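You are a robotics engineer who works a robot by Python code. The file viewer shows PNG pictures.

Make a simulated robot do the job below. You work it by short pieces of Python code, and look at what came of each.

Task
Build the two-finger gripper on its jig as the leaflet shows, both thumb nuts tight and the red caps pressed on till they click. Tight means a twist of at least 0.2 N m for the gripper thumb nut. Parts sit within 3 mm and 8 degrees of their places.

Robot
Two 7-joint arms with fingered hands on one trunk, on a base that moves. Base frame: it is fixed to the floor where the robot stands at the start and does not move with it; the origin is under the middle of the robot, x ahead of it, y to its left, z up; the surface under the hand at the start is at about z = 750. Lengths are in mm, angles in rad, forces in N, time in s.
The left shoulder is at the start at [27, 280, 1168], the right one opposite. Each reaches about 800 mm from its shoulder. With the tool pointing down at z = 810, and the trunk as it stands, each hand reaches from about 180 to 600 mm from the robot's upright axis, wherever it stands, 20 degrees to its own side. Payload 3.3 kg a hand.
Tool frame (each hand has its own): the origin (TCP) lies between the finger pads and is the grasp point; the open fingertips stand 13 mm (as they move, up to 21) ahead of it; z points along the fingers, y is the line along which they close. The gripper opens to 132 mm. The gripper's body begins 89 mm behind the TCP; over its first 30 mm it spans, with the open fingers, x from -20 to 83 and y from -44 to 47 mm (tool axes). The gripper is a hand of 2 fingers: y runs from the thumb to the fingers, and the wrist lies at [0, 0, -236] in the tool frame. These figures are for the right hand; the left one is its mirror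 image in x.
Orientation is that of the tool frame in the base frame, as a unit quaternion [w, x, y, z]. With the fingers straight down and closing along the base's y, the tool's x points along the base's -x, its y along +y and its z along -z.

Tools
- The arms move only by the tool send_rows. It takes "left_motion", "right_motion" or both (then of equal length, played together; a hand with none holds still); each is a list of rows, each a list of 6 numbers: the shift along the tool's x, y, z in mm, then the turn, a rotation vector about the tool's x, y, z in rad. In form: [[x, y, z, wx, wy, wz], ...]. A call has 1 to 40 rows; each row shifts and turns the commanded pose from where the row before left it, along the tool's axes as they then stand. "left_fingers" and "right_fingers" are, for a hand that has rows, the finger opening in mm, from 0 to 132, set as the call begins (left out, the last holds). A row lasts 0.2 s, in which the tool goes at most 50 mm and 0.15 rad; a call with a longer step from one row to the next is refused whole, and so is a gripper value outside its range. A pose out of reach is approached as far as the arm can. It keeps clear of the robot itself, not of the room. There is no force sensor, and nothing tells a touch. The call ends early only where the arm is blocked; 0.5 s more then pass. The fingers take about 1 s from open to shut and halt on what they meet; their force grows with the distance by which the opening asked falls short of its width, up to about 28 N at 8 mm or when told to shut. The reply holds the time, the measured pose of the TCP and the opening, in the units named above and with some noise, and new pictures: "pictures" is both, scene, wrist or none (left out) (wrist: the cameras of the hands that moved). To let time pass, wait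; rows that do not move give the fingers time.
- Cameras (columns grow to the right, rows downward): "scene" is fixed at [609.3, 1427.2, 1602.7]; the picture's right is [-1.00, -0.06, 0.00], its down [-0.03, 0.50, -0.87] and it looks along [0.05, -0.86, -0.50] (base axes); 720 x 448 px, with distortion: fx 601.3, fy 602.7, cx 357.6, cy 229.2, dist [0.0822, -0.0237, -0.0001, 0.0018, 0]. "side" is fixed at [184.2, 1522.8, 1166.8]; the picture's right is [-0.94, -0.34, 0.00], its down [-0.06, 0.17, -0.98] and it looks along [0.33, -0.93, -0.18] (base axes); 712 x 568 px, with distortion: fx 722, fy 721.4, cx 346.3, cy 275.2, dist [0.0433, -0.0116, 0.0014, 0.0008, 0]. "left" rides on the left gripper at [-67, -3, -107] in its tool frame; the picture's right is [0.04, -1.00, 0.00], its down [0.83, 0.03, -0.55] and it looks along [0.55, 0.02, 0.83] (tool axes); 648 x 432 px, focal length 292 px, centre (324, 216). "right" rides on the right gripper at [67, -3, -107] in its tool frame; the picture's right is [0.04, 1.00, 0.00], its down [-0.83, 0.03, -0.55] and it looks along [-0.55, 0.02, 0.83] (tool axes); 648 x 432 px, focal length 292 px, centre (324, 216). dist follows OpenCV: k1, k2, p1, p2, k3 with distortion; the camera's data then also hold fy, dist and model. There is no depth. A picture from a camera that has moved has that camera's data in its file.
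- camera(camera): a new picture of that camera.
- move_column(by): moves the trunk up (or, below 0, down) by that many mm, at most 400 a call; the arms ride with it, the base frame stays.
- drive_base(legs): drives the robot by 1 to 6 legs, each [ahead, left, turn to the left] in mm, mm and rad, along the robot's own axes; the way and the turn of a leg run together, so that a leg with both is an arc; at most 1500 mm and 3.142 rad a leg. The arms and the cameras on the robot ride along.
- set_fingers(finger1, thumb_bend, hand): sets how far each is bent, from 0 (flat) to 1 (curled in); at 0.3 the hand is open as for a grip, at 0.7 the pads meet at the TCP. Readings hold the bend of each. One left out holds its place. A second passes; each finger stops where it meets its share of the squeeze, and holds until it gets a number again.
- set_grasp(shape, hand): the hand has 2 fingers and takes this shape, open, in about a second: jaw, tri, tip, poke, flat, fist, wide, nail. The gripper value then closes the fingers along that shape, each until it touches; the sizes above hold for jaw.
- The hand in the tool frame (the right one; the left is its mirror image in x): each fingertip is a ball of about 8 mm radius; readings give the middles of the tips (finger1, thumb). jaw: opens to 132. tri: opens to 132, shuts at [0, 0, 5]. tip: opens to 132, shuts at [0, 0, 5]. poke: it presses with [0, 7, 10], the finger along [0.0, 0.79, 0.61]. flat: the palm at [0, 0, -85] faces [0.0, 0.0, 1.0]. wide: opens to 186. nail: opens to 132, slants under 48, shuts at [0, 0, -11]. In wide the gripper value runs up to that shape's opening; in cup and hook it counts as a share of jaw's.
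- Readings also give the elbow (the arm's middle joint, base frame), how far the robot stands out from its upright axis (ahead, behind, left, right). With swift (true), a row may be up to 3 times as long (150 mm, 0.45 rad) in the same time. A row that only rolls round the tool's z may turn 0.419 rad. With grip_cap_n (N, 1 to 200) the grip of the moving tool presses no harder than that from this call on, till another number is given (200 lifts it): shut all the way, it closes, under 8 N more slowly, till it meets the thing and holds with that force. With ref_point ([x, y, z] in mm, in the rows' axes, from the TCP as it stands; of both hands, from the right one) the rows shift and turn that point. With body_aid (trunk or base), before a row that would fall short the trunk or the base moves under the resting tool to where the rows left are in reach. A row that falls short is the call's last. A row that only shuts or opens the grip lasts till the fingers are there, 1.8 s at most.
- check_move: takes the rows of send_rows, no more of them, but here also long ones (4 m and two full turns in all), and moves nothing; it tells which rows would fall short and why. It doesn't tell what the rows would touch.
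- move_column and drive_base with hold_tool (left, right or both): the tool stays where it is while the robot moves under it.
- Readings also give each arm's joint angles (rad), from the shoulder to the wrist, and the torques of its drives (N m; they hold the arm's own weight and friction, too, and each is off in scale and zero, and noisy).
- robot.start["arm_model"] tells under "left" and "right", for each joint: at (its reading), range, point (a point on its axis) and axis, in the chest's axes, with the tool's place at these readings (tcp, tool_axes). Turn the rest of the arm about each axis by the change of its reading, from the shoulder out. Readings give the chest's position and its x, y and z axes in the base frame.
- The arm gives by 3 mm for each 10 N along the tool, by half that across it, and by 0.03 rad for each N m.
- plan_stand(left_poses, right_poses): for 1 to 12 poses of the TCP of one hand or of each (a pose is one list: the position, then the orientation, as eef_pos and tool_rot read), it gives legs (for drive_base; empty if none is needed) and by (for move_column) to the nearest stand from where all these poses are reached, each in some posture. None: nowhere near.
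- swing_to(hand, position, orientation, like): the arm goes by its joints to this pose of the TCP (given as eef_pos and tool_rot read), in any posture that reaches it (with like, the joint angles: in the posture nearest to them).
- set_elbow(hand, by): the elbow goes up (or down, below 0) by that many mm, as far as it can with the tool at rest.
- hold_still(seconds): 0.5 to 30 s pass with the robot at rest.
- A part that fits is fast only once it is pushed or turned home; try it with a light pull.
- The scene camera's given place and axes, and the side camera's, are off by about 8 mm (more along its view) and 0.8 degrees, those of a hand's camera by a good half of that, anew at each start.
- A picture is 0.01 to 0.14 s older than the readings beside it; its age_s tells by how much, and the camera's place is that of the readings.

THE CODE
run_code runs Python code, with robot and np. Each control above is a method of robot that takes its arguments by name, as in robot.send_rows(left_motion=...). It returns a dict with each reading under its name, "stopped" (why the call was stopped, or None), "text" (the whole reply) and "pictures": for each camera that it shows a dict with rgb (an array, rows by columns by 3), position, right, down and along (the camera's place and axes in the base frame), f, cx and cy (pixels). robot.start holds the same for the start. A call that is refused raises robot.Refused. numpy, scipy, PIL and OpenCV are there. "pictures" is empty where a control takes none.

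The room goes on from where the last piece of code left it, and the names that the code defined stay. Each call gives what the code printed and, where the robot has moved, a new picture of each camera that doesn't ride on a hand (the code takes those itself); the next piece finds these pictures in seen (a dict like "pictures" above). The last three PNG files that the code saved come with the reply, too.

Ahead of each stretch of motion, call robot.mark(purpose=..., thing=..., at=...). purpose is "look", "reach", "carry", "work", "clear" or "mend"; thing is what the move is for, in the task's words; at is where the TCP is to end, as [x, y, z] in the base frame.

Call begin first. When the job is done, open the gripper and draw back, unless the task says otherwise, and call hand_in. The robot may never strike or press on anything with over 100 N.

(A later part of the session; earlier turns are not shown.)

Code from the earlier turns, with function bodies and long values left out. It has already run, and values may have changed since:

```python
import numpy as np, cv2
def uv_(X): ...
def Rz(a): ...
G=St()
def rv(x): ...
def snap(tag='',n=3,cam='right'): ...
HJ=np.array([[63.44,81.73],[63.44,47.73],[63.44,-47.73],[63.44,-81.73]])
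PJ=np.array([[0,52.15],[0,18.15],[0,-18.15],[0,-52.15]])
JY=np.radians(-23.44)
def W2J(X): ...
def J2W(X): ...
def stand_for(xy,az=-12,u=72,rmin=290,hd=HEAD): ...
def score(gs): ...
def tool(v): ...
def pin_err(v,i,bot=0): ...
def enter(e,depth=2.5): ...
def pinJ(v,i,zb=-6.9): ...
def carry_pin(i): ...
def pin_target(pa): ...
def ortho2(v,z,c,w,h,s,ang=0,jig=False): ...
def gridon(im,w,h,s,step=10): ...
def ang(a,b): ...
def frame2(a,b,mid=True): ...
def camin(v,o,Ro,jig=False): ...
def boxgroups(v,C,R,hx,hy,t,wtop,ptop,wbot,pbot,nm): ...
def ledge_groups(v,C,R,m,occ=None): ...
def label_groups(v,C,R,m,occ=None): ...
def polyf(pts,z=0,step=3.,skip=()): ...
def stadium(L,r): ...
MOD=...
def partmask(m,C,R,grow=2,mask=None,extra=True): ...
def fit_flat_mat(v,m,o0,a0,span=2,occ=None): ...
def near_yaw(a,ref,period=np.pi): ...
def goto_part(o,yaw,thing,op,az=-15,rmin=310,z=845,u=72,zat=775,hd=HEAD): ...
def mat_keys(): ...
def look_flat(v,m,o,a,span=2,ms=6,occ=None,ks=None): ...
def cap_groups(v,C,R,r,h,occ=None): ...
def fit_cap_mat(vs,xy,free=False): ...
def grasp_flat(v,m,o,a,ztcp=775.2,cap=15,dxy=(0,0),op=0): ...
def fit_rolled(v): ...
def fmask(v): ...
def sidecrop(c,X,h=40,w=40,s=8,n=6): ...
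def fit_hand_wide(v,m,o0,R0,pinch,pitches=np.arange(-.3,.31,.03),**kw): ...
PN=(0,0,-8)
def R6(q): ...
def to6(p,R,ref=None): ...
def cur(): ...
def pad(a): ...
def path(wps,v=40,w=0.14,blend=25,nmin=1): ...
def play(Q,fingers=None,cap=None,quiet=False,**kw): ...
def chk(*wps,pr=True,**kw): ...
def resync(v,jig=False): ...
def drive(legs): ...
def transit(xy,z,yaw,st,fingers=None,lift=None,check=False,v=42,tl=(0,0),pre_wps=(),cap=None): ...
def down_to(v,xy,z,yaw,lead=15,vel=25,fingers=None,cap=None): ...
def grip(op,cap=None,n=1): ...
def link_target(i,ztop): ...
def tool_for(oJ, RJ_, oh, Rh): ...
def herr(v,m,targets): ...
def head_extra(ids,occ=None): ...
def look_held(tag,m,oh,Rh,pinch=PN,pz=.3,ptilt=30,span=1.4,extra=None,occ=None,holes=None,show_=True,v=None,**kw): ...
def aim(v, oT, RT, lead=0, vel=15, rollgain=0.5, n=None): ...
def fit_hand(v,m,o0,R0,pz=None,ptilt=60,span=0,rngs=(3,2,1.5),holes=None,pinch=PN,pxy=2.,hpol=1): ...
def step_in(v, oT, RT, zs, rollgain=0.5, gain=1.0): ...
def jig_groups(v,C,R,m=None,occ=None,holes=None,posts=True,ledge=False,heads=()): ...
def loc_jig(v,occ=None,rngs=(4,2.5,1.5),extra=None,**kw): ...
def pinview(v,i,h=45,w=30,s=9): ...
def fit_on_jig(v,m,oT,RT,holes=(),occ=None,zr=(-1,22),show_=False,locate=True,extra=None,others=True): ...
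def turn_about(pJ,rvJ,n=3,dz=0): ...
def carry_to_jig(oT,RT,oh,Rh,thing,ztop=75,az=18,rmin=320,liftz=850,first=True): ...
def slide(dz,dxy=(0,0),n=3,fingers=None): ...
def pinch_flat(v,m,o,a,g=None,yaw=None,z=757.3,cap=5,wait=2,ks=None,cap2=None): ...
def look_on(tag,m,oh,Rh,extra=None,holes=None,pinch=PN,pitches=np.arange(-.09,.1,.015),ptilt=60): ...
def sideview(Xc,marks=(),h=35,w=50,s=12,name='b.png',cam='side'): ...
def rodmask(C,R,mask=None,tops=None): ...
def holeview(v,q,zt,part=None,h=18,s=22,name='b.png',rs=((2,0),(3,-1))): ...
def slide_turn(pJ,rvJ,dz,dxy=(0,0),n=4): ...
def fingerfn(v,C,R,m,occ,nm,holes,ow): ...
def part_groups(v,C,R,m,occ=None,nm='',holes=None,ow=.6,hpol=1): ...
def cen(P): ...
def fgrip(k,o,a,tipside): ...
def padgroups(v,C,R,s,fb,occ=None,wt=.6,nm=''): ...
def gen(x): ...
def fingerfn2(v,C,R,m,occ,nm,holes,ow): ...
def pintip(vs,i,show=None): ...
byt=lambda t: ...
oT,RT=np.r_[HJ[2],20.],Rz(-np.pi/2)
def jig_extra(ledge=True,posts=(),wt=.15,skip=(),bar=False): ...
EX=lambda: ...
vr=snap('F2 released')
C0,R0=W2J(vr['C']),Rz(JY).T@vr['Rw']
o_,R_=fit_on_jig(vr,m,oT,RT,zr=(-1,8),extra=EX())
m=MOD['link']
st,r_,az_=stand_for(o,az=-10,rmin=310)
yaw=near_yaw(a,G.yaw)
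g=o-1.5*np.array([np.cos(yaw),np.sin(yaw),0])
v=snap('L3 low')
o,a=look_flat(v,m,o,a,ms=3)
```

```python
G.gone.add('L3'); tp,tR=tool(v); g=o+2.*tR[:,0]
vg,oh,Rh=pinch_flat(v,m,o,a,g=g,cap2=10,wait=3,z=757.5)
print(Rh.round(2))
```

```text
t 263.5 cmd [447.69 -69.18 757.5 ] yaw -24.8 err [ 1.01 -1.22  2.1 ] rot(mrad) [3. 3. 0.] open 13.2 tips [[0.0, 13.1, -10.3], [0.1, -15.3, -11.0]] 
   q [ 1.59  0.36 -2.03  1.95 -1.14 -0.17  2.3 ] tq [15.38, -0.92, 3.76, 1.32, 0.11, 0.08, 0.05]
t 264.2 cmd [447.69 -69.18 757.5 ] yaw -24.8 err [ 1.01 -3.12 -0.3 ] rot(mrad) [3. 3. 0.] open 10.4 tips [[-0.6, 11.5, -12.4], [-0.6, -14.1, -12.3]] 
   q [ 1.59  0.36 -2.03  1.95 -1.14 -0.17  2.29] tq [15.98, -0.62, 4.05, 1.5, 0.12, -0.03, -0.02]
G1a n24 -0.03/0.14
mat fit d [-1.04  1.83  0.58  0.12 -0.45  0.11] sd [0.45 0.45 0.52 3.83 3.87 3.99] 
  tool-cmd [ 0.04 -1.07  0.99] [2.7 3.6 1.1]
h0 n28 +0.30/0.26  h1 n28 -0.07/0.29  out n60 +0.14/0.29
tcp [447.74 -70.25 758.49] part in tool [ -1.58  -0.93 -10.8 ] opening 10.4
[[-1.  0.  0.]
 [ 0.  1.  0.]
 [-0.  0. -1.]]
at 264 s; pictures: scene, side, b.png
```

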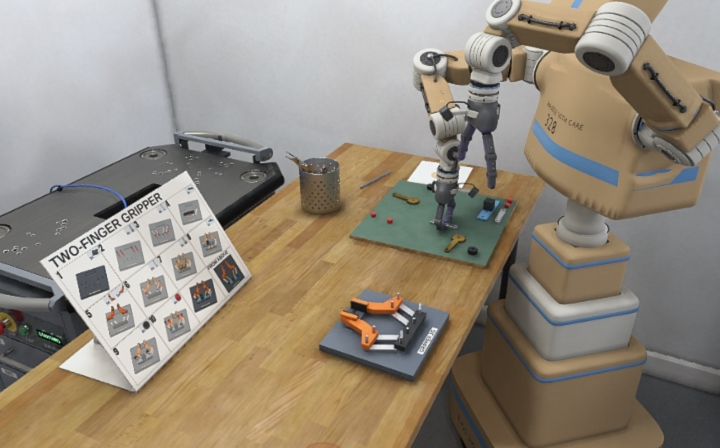

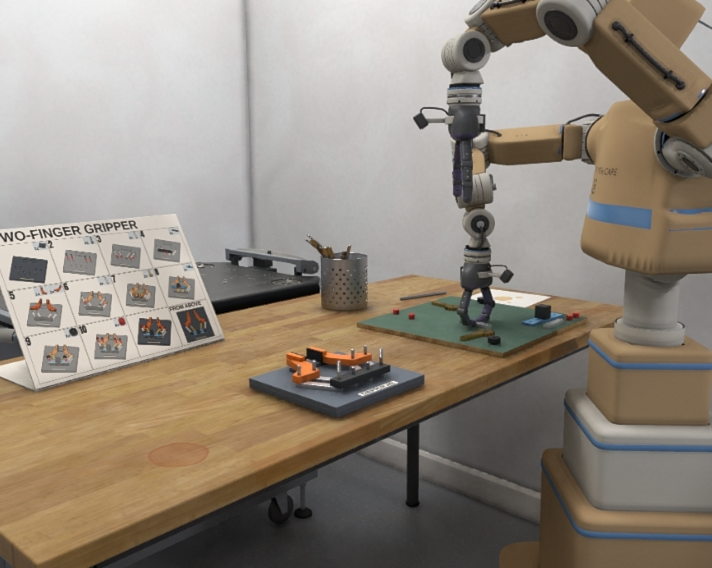

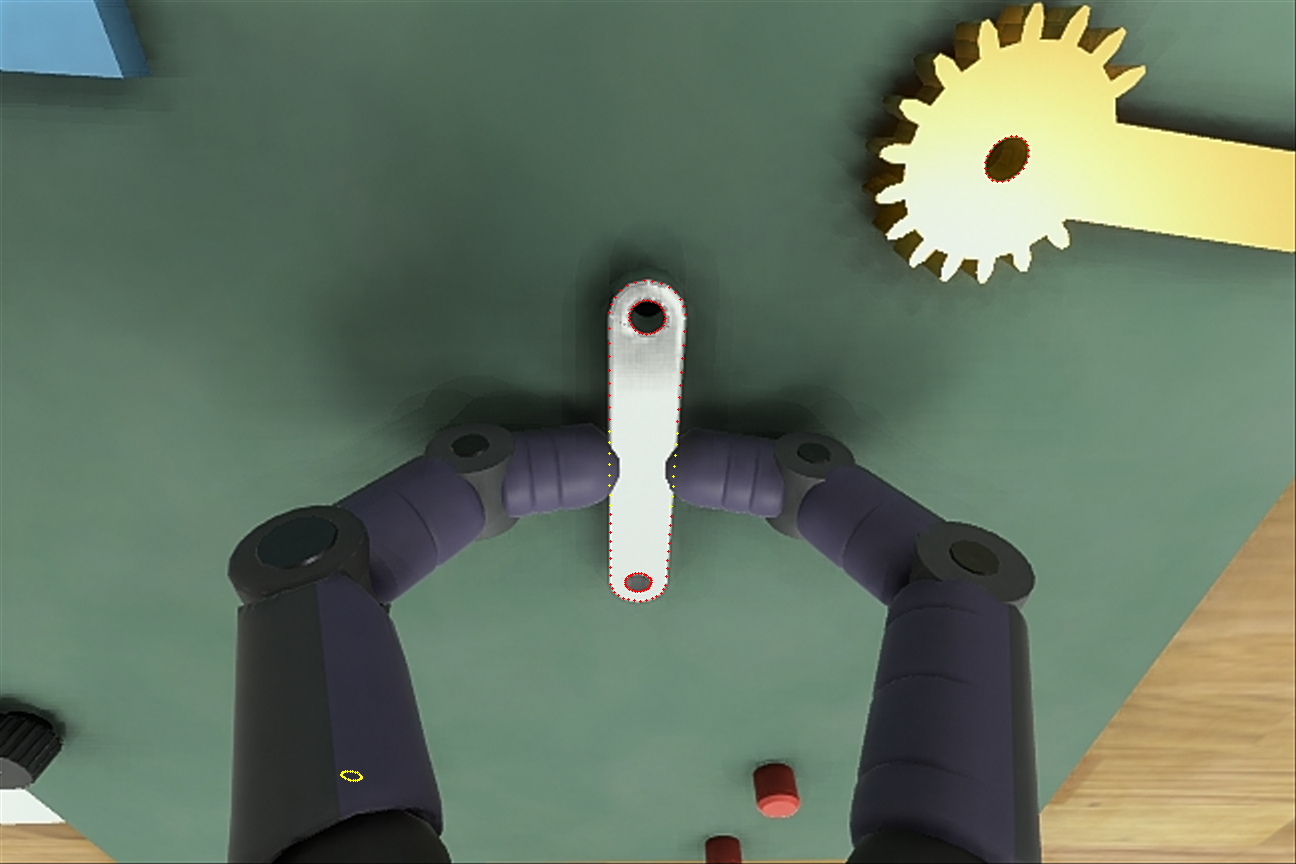

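```python
oT,RT=link_target(0,28); RTp=RT@rv([0,-.035,0]); oTp=oT-.2*RT[:,0]
r=carry_to_jig(oTp,RTp,oh,Rh,'link',ztop=76)
v=snap('L3 above jig')
oh,Rh=fit_hand_wide(v,m,np.r_[oh[:2],-10.6],Rh,PN,pitches=np.arange(-.15,.16,.03))
v,oh,Rh=look_held('',m,oh,Rh,extra=EX(),v=v)
E=herr(v,m,[PJ[0],HJ[0]])
```

```text
stand [287.09 484.58   0.3 ] 320 30.786881274739166 q [609.95 464.4  835.16   0.02  -0.    -0.03]
base [284.1  491.9    0.31] None
t 270.3 cmd [607.12 474.3  835.16] yaw 1.8 err [ 1.28 -2.7   0.94] rot(mrad) [  1.   1. -12.] open 10.2 tips [[0.0, 12.1, -10.6], [-0.6, -14.1, -12.3]] 
   q [ 1.8   0.16 -1.92  2.06 -1.22  0.    2.16] tq [15.78, -0.27, 4.01, 0.74, -0.01, -0.06, 0.1]
coarse 67.03727207069936 0.0 [ 0.    0.   -0.01]
h0 n21 +0.45/0.44  h1 n28 -0.06/0.14  out n57 -0.11/0.30
in hand o [ -1.68  -0.8  -10.55] zp -10.53 pitch 9 roll 6 change [-0.11  0.12  0.06] [ 4.8 -5.   3.4]
h0 n21 +0.44/0.49  h1 n28 -0.06/0.14  out n57 -0.11/0.31
in hand o [ -1.68  -0.8  -10.55] zp -10.53 pitch 9 roll 6 change [-0. -0.  0.] [ 0.4 -0.   0. ]
e-x n18 -0.05/0.08  e+x n30 +0.02/0.14  e+y n33 +0.03/0.09  e-y n19 -0.01/0.07  lab n14 +0.21/0.14  ledge n8 -0.11/0.12  pt1 n17 -0.22/0.26  pt2 n16 -0.47/0.30  pl0 n28 -0.01/0.15  pl1 n29 -0.09/0.39  pl2 n13 -0.12/0.19  pl3 n26 -0.01/0.88  bar+1 n18 -0.67/0.18  pl5 n29 -0.28/0.30  pl6 n104 +0.10/0.46
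jig fit d [-1.4  -1.67  0.84 -1.76 -0.7  -1.69] sd [0.11 0.11 0.09 0.53 0.61 0.33] 
  tcpJ [24.33 71.6  66.99] tool-cmd [-0.61 -3.59  1.83] [ -2.1   1.3 -12.9]
hole bottoms - pins: [[-5.6, 4.86, 68.24], [-5.41, 4.33, 70.94]] tilt mrad [39. -7.]
at 270 s; pictures: scene, side, a.png
```

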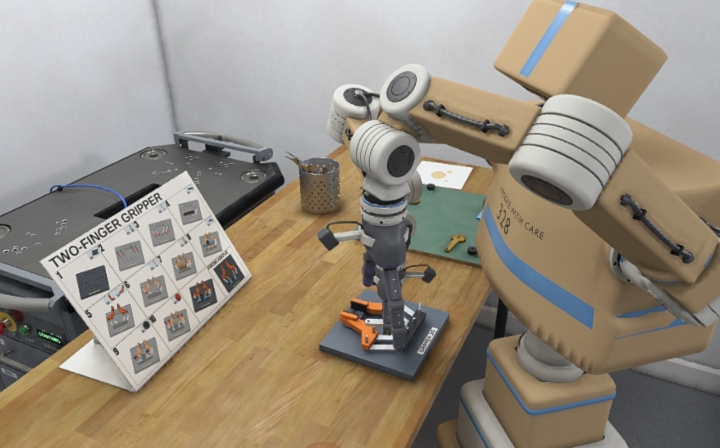

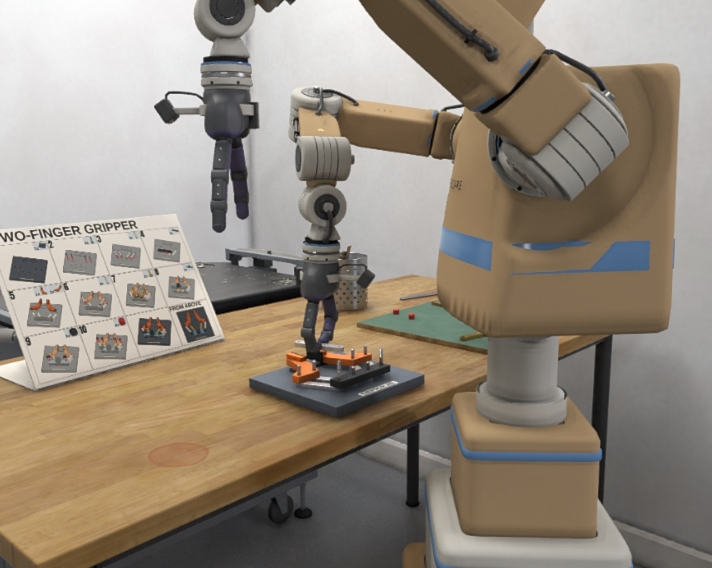

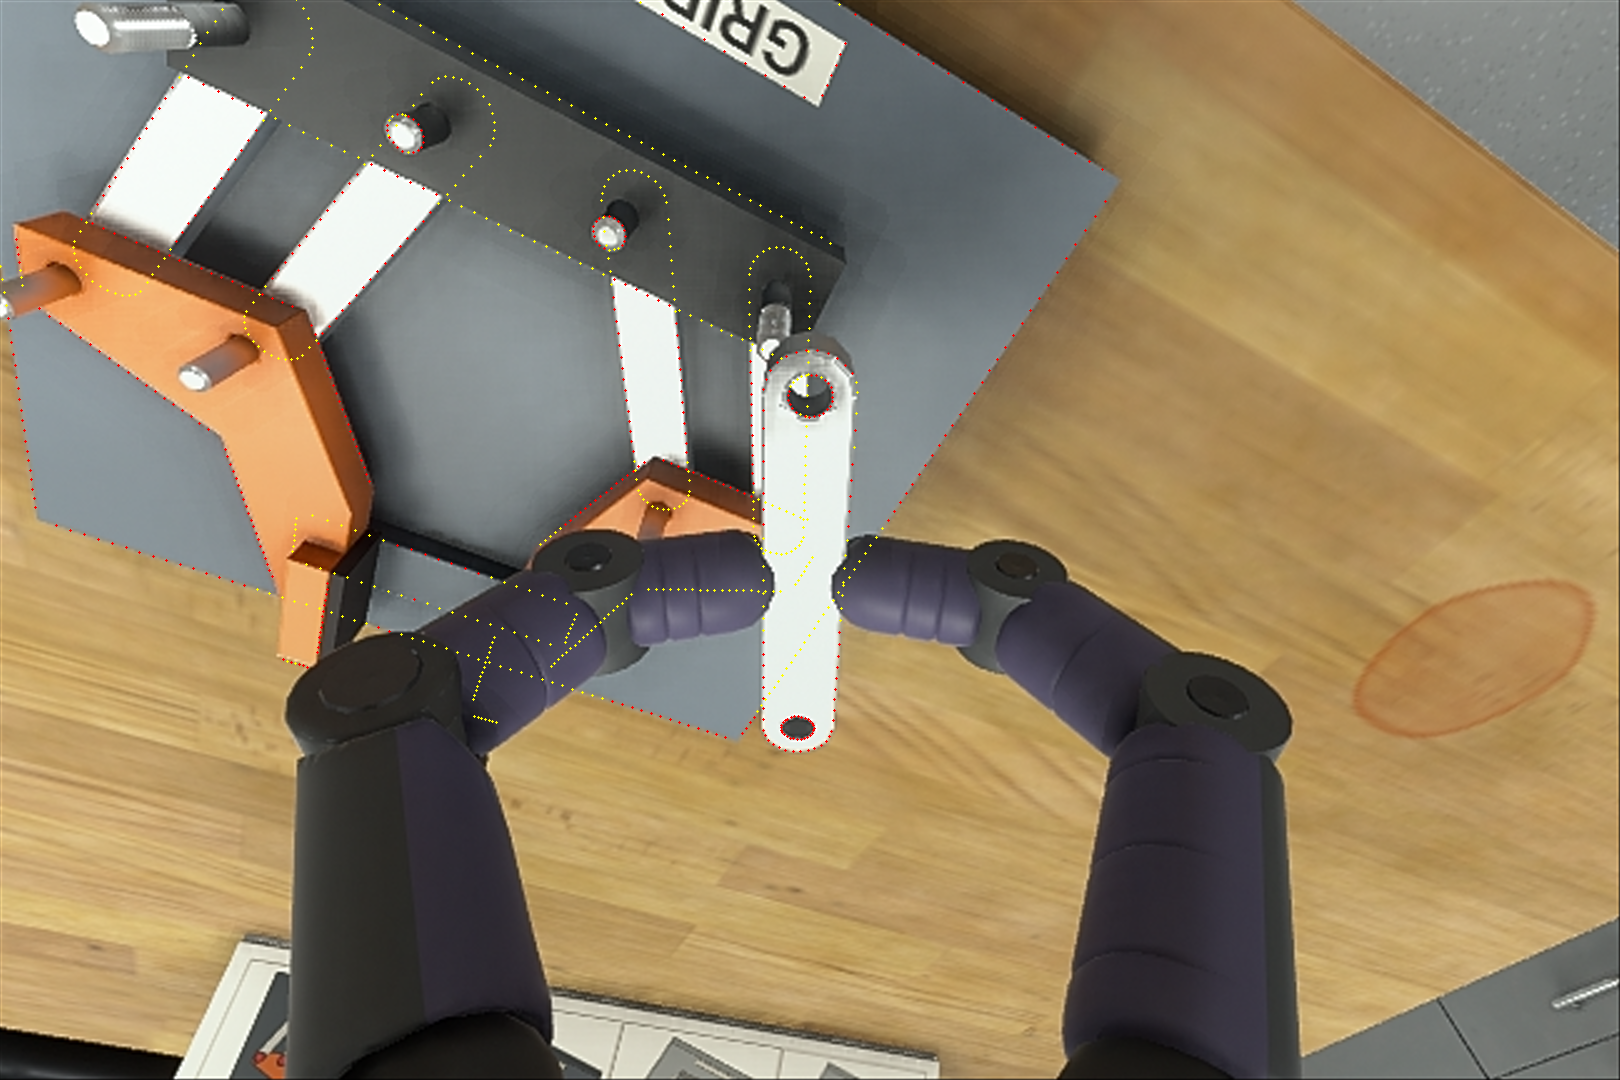

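```python
aim(v,np.r_[oTp[:2],62.0],RTp,lead=5)
v,oh,Rh=look_held('L3 near',m,oh,Rh,extra=EX())
E=herr(v,m,[PJ[0],HJ[0]]); holeview(v,PJ[0],50,(m,0))
```

```text
t 270.9 cmd [609.8  464.27 821.42] yaw 1.6 err [ 1.8  -0.37 -0.22] rot(mrad) [-3. -3.  1.] open 10.2 tips [[0.0, 12.1, -10.6], [-0.6, -14.1, -12.3]] 
   q [ 1.77  0.17 -1.95  2.05 -1.21 -0.04  2.12] tq [16.06, -0.9, 4.37, 0.58, 0.01, -0.11, 0.08]
h0 n21 +0.50/0.32  h1 n28 -0.06/0.15  out n58 -0.08/0.33
in hand o [ -1.61  -0.85 -10.7 ] zp -10.68 pitch 7 roll 5 change [ 0.08 -0.05 -0.16] [-1.   2.6 -1.7]
e-x n17 -0.05/0.10  e+x n30 +0.03/0.10  e+y n30 -0.00/0.08  lab n13 +0.15/0.08  ledge n7 -0.04/0.13  pt1 n15 +0.06/0.29  pt2 n20 -0.04/0.65  pl0 n28 -0.16/0.34  pl1 n29 -0.04/0.38  pl3 n27 +0.13/0.52  bar+1 n18 -0.91/0.15  pl5 n18 -0.26/0.64  pl6 n92 +0.19/0.67
jig fit d [-2.66 -0.79  0.13 -1.26 -3.19 -0.72] sd [0.09 0.13 0.08 0.65 0.53 0.45] 
  tcpJ [29.43 66.5  51.69] tool-cmd [-0.65 -0.27  0.27] [-4.  -4.3  0.6]
hole bottoms - pins: [[-0.43, -0.64, 53.16], [-0.54, -0.51, 55.72]] tilt mrad [37. -7.]
at 271 s; pictures: scene, side, a.png, b.png
```

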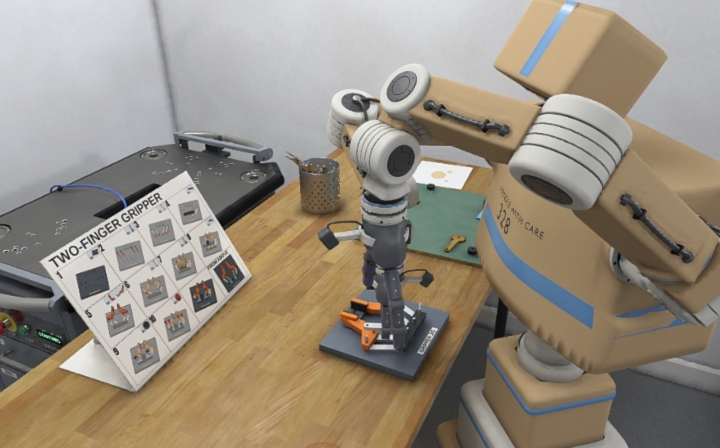

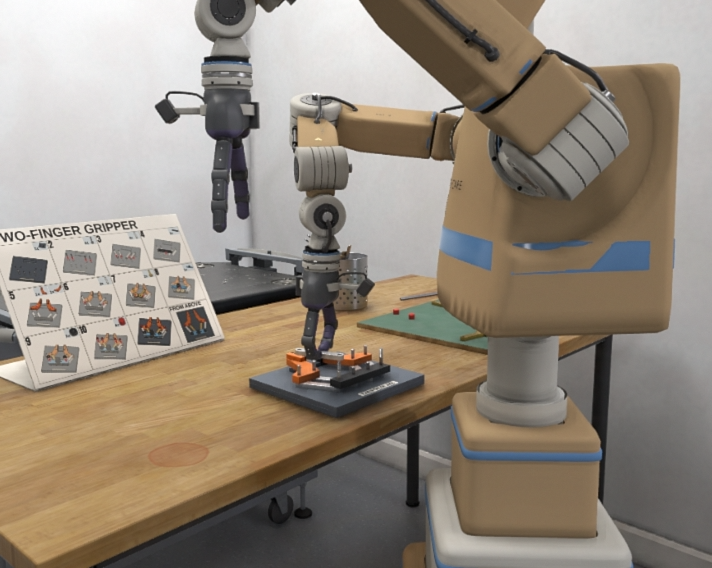

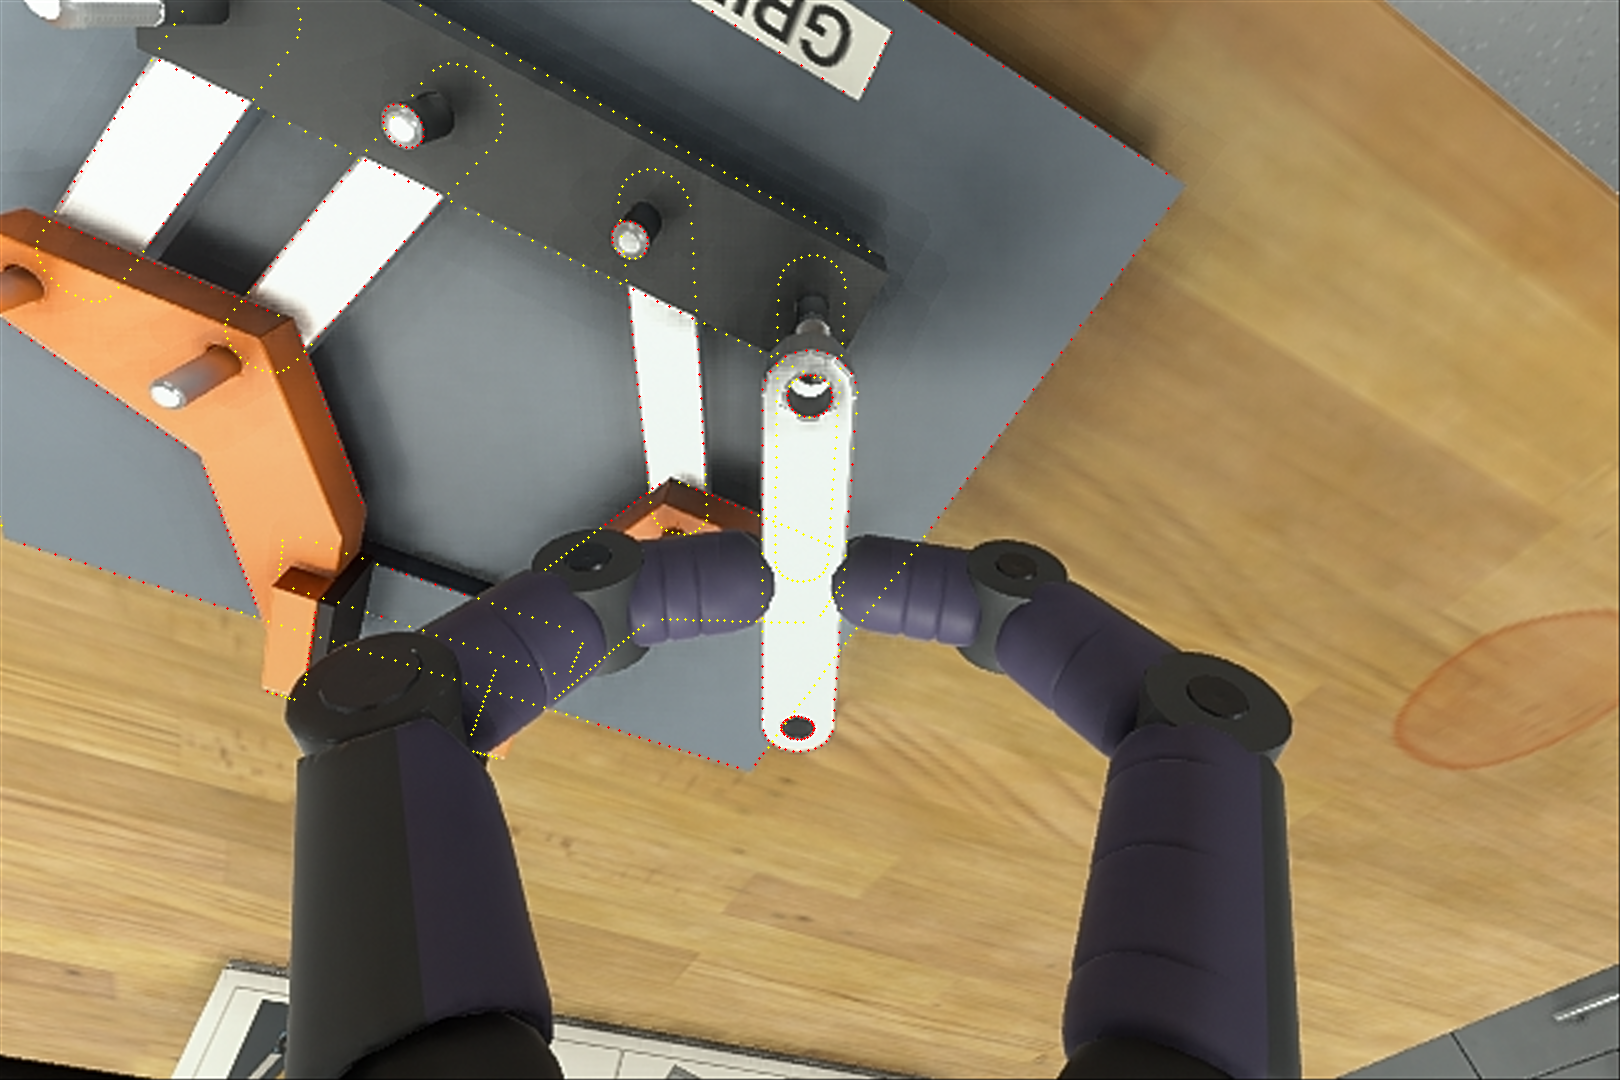

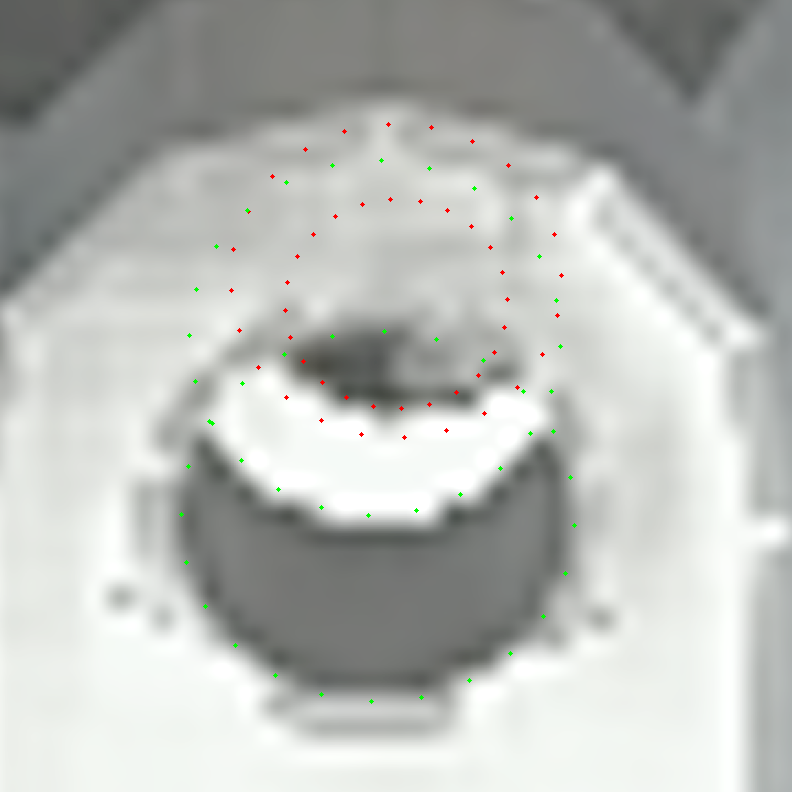

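```python
v0=v
slide(-11.5,(0.2,.45),n=5)
v,oh,Rh=look_on('L3 on post',m,oh,Rh,extra=EX(),holes=[1])
E=herr(v,m,[PJ[0],HJ[0]])
```

```text
t 272.1 cmd [610.16 464.6  809.92] yaw 1.6 err [ 1.54  0.4  -0.02] rot(mrad) [-3. -5.  1.] open 10.3 tips [[0.0, 12.1, -10.6], [-0.6, -14.1, -12.3]] 
   q [ 1.74  0.17 -1.97  2.02 -1.2  -0.07  2.1 ] tq [13.88, -1.58, 3.94, 1.67, 0.27, 0.27, 0.1]
coarse 29.28541778153202 0.07499999999999998 [-1.4   0.   -0.01]
h1 n8 +0.05/0.59  out n41 +0.15/0.69
in hand o [ -4.45  -0.85 -10.87] zp -11.24 pitch -84 roll 4 change [-1.21  0.04 -0.35] [-0.8 15.7 11.6]
h1 n7 -0.01/0.40  out n41 +0.15/0.69
in hand o [ -4.48  -0.86 -10.83] zp -11.21 pitch -83 roll 1 change [-0.04  0.    0.04] [-2.5 -0.8  0.9]
e-x n16 -0.04/0.21  e+x n29 +0.02/0.08  e+y n36 +0.01/0.09  lab n12 +0.20/0.24  ledge n6 -0.27/0.02  pt1 n17 -0.29/0.51  pt2 n19 -0.69/0.60  pl0 n28 -0.25/0.26  pl1 n28 +0.06/0.59  pl3 n25 +0.19/0.69  bar+1 n18 -0.58/0.12  pl5 n11 -0.07/0.48  pl6 n85 +0.07/0.69
jig fit d [-1.22 -1.35  0.27 -1.03 -1.21  0.76] sd [0.08 0.11 0.07 0.58 0.49 0.4 ] 
  tcpJ [30.56 67.03 40.53] tool-cmd [ 0.24 -0.57  0.62] [-3.7 -3.6  1.2]
hole bottoms - pins: [[2.5, 1.21, 45.39], [2.68, 0.57, 41.62]] tilt mrad [-54.  -3.]
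at 272 s; pictures: scene, side, a.png
```

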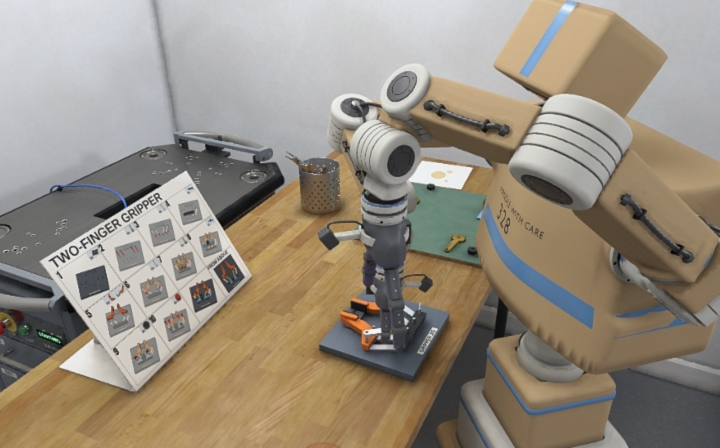

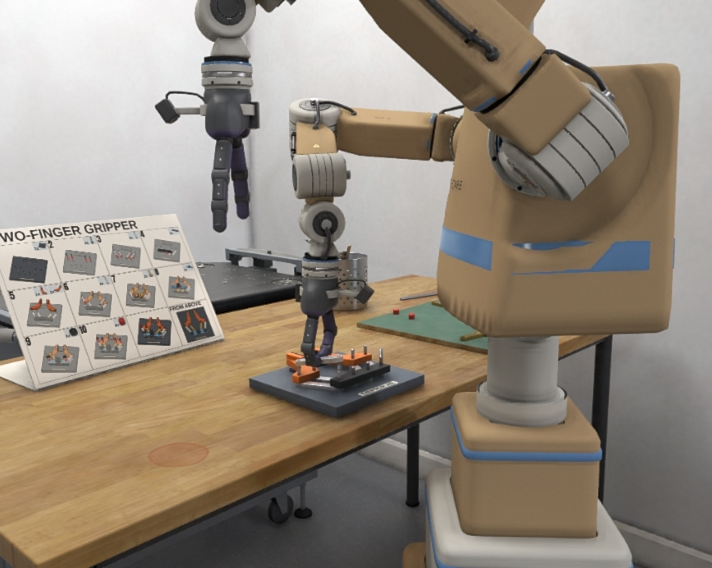

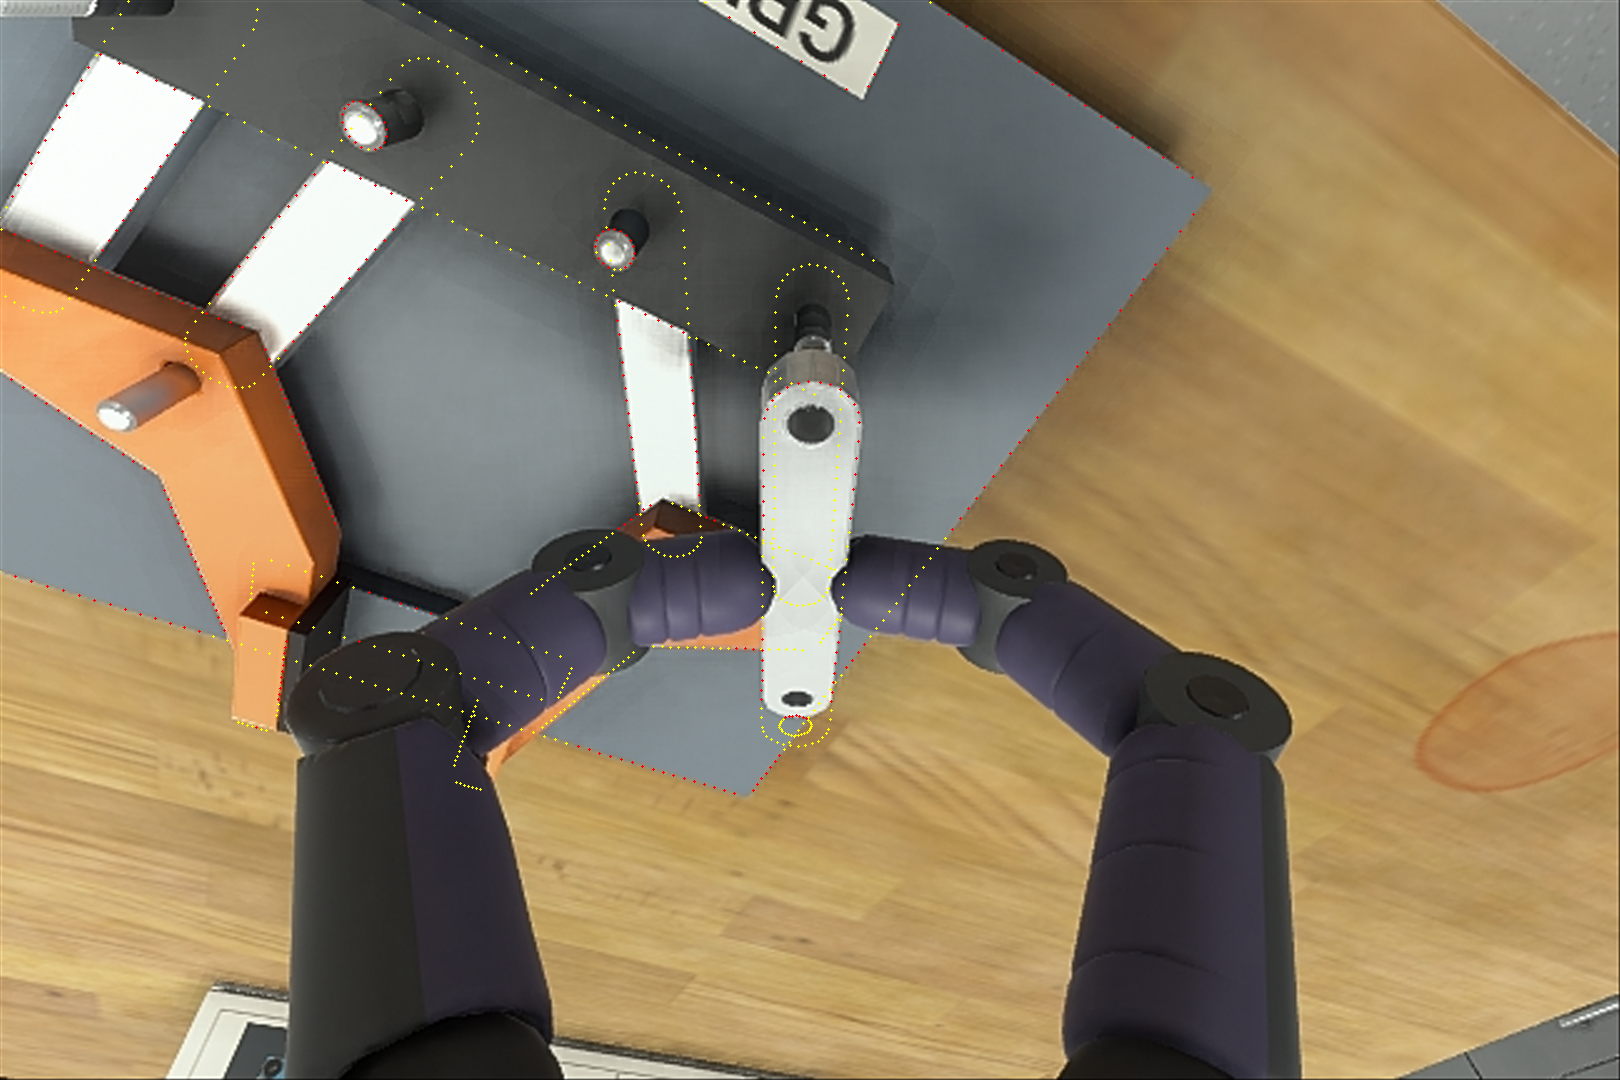

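```python
oh,Rh=fit_hand_wide(v,m,*v0['part'],PN,pitches=np.arange(-.4,.41,.02),ptilt=100)
v,oh,Rh=look_held('',m,oh,Rh,extra=EX(),v=v,ptilt=100,span=0)
E=herr(v,m,[PJ[0],HJ[0]])
sideview(J2W([30,66,42]),[np.r_[PJ[0],50],np.r_[HJ[0],37]],h=25,w=45,s=13)
```

```text
coarse 80.52482455192482 0.2000000000000005 [ 0.    0.   -0.01]
h0 n28 +0.05/0.13  h1 n28 -0.17/0.14  out n58 +0.07/0.17
in hand o [ -1.66  -0.87 -11.11] zp -11.45 pitch -206 roll 8 change [ 0.48 -0.02 -0.81] [ 4.2 14.2  4.9]
h0 n28 +0.05/0.13  h1 n28 -0.17/0.14  out n58 +0.08/0.17
in hand o [ -1.66  -0.87 -11.11] zp -11.45 pitch -206 roll 8 change [ 0.01  0.   -0.01] [-0.1  0.1  0. ]
e-x n16 -0.04/0.21  e+x n29 +0.02/0.08  e+y n41 +0.01/0.10  lab n12 +0.20/0.24  ledge n6 -0.27/0.02  pt1 n17 -0.29/0.51  pt2 n19 -0.69/0.60  pl0 n28 -0.25/0.26  pl1 n28 +0.06/0.58  pl3 n25 +0.20/0.69  bar+1 n18 -0.58/0.13  pl5 n11 -0.07/0.48  pl6 n85 +0.07/0.69
jig fit d [-1.22 -1.36  0.27 -1.01 -1.23  0.78] sd [0.08 0.11 0.07 0.57 0.48 0.39] 
  tcpJ [30.56 67.03 40.53] tool-cmd [ 0.24 -0.57  0.62] [-3.7 -3.6  1.2]
hole bottoms - pins: [[-0.38, -0.47, 50.03], [-1.3, -1.11, 37.61]] tilt mrad [-177.  -10.]
at 272 s; pictures: a.png, b.png
```

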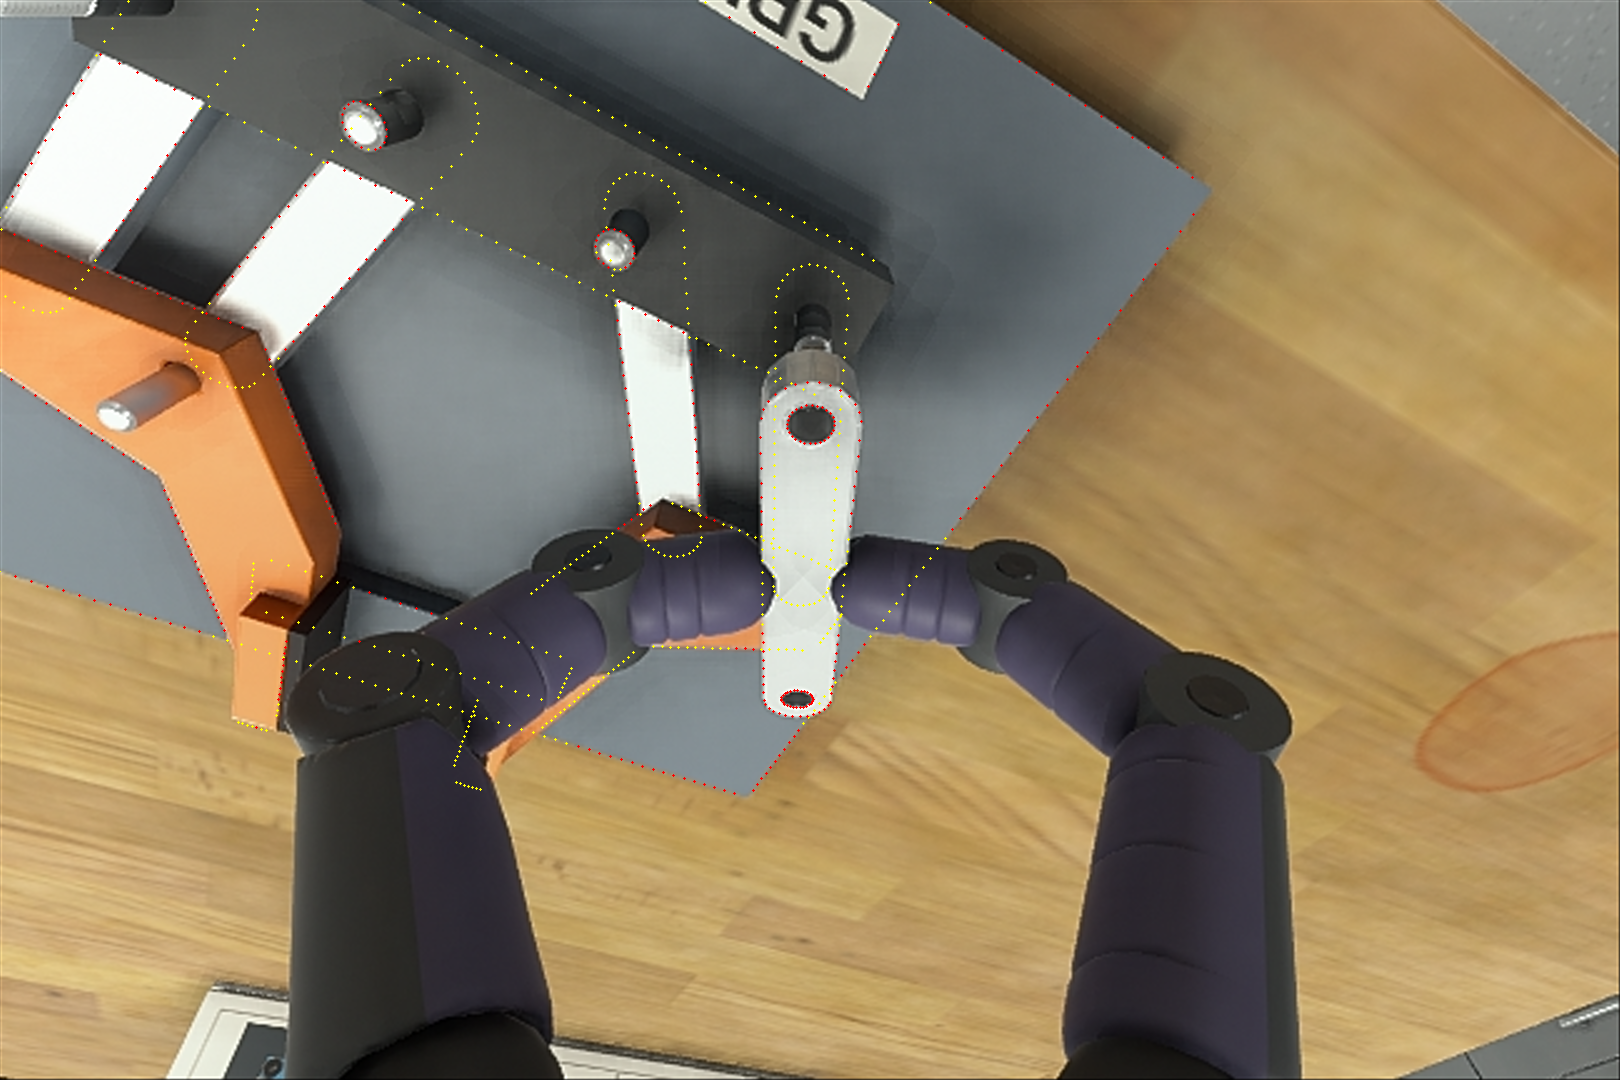

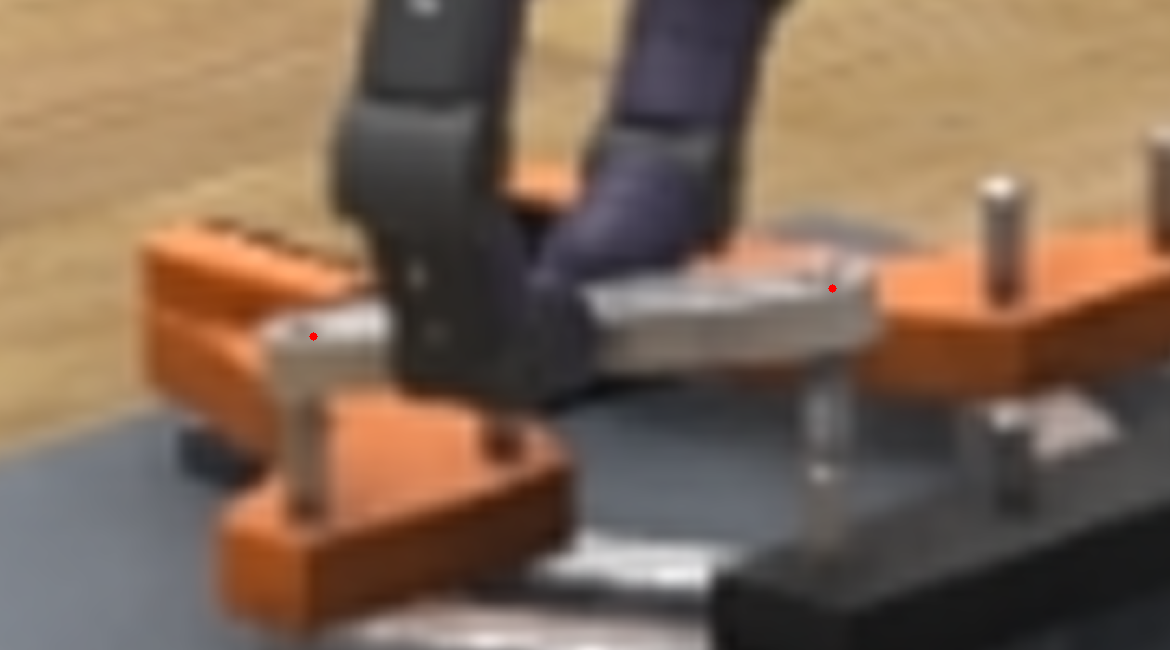

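```python
resync(v,True); G.zp=(-11.4,.4)
q=to6(*tool_for(np.r_[oTp[:2]+[.1,.1],63.3],RT@rv([0,-.025,0]),oh,Rh))
robot.mark(purpose='mend',thing='link',at=q[:3].tolist())
s=cur(); Q=[s+[0,0,3.5,0,0,0]]; 
for k in (.3,.65,.9,1): Q.append(s+(q-s)*k+[0,0,3.5*(1-k),0,0,0])
print(q-s); play(Q)
v,oh,Rh=look_on('L3 relevel',m,oh,Rh,extra=EX(),pitches=np.arange(-.2,.1,.015),ptilt=100)
E=herr(v,m,[PJ[0],HJ[0]]); holeview(v,PJ[0],50,(m,0))
```

```text
[ 1.87  0.5  11.58  0.   -0.01 -0.2 ]
t 273.6 cmd [612.28 464.53 822.11] yaw 1.7 err [ 0.52  0.77 -1.91] rot(mrad) [ 7.  4. -3.] open 10.1 tips [[0.0, 12.1, -10.6], [-0.6, -14.1, -12.3]] 
   q [ 1.82  0.02 -2.04  2.17 -1.22 -0.24  2.39] tq [14.35, -0.24, 3.45, 0.26, -0.15, -0.24, -0.04]
coarse 79.83461384538535 -0.13999999999999996 [ 0.    0.   -1.34]
h0 n28 +0.19/0.45  h1 n28 -0.11/0.15  out n61 -0.17/0.20
in hand o [ -1.34  -0.87 -11.07] zp -11.16 pitch -71 roll 5 change [-0.12  0.01  0.24] [-3.9  3.4  5.7]
h0 n28 +0.19/0.46  h1 n28 -0.11/0.15  out n61 -0.17/0.20
in hand o [ -1.34  -0.87 -11.06] zp -11.16 pitch -71 roll 5 change [-0.  0.  0.] [-0.1 -0.   0. ]
e-x n8 +0.12/0.12  e+x n28 +0.04/0.06  e+y n33 -0.05/0.07  lab n2 +0.59/0.37  ledge n9 -0.09/0.25  pt1 n17 -0.59/0.63  pt2 n20 -0.41/0.39  pl0 n26 -0.05/0.15  pl1 n25 +0.09/0.32  pl3 n14 +0.24/0.30  bar+1 n22 -0.66/0.11  pl5 n29 -0.34/0.20  pl6 n81 +0.09/0.66
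jig fit d [-1.29 -0.94  0.87  0.29 -1.8  -0.66] sd [0.07 0.13 0.09 0.7  0.53 0.64] 
  tcpJ [31.18 68.29 51.37] tool-cmd [-0.8   0.42 -0.74] [ 5.4  2.1 -2.7]
hole bottoms - pins: [[0.36, 0.6, 48.97], [-0.54, 0.43, 60.11]] tilt mrad [159.   8.]
at 274 s; pictures: scene, side, a.png, b.png
```

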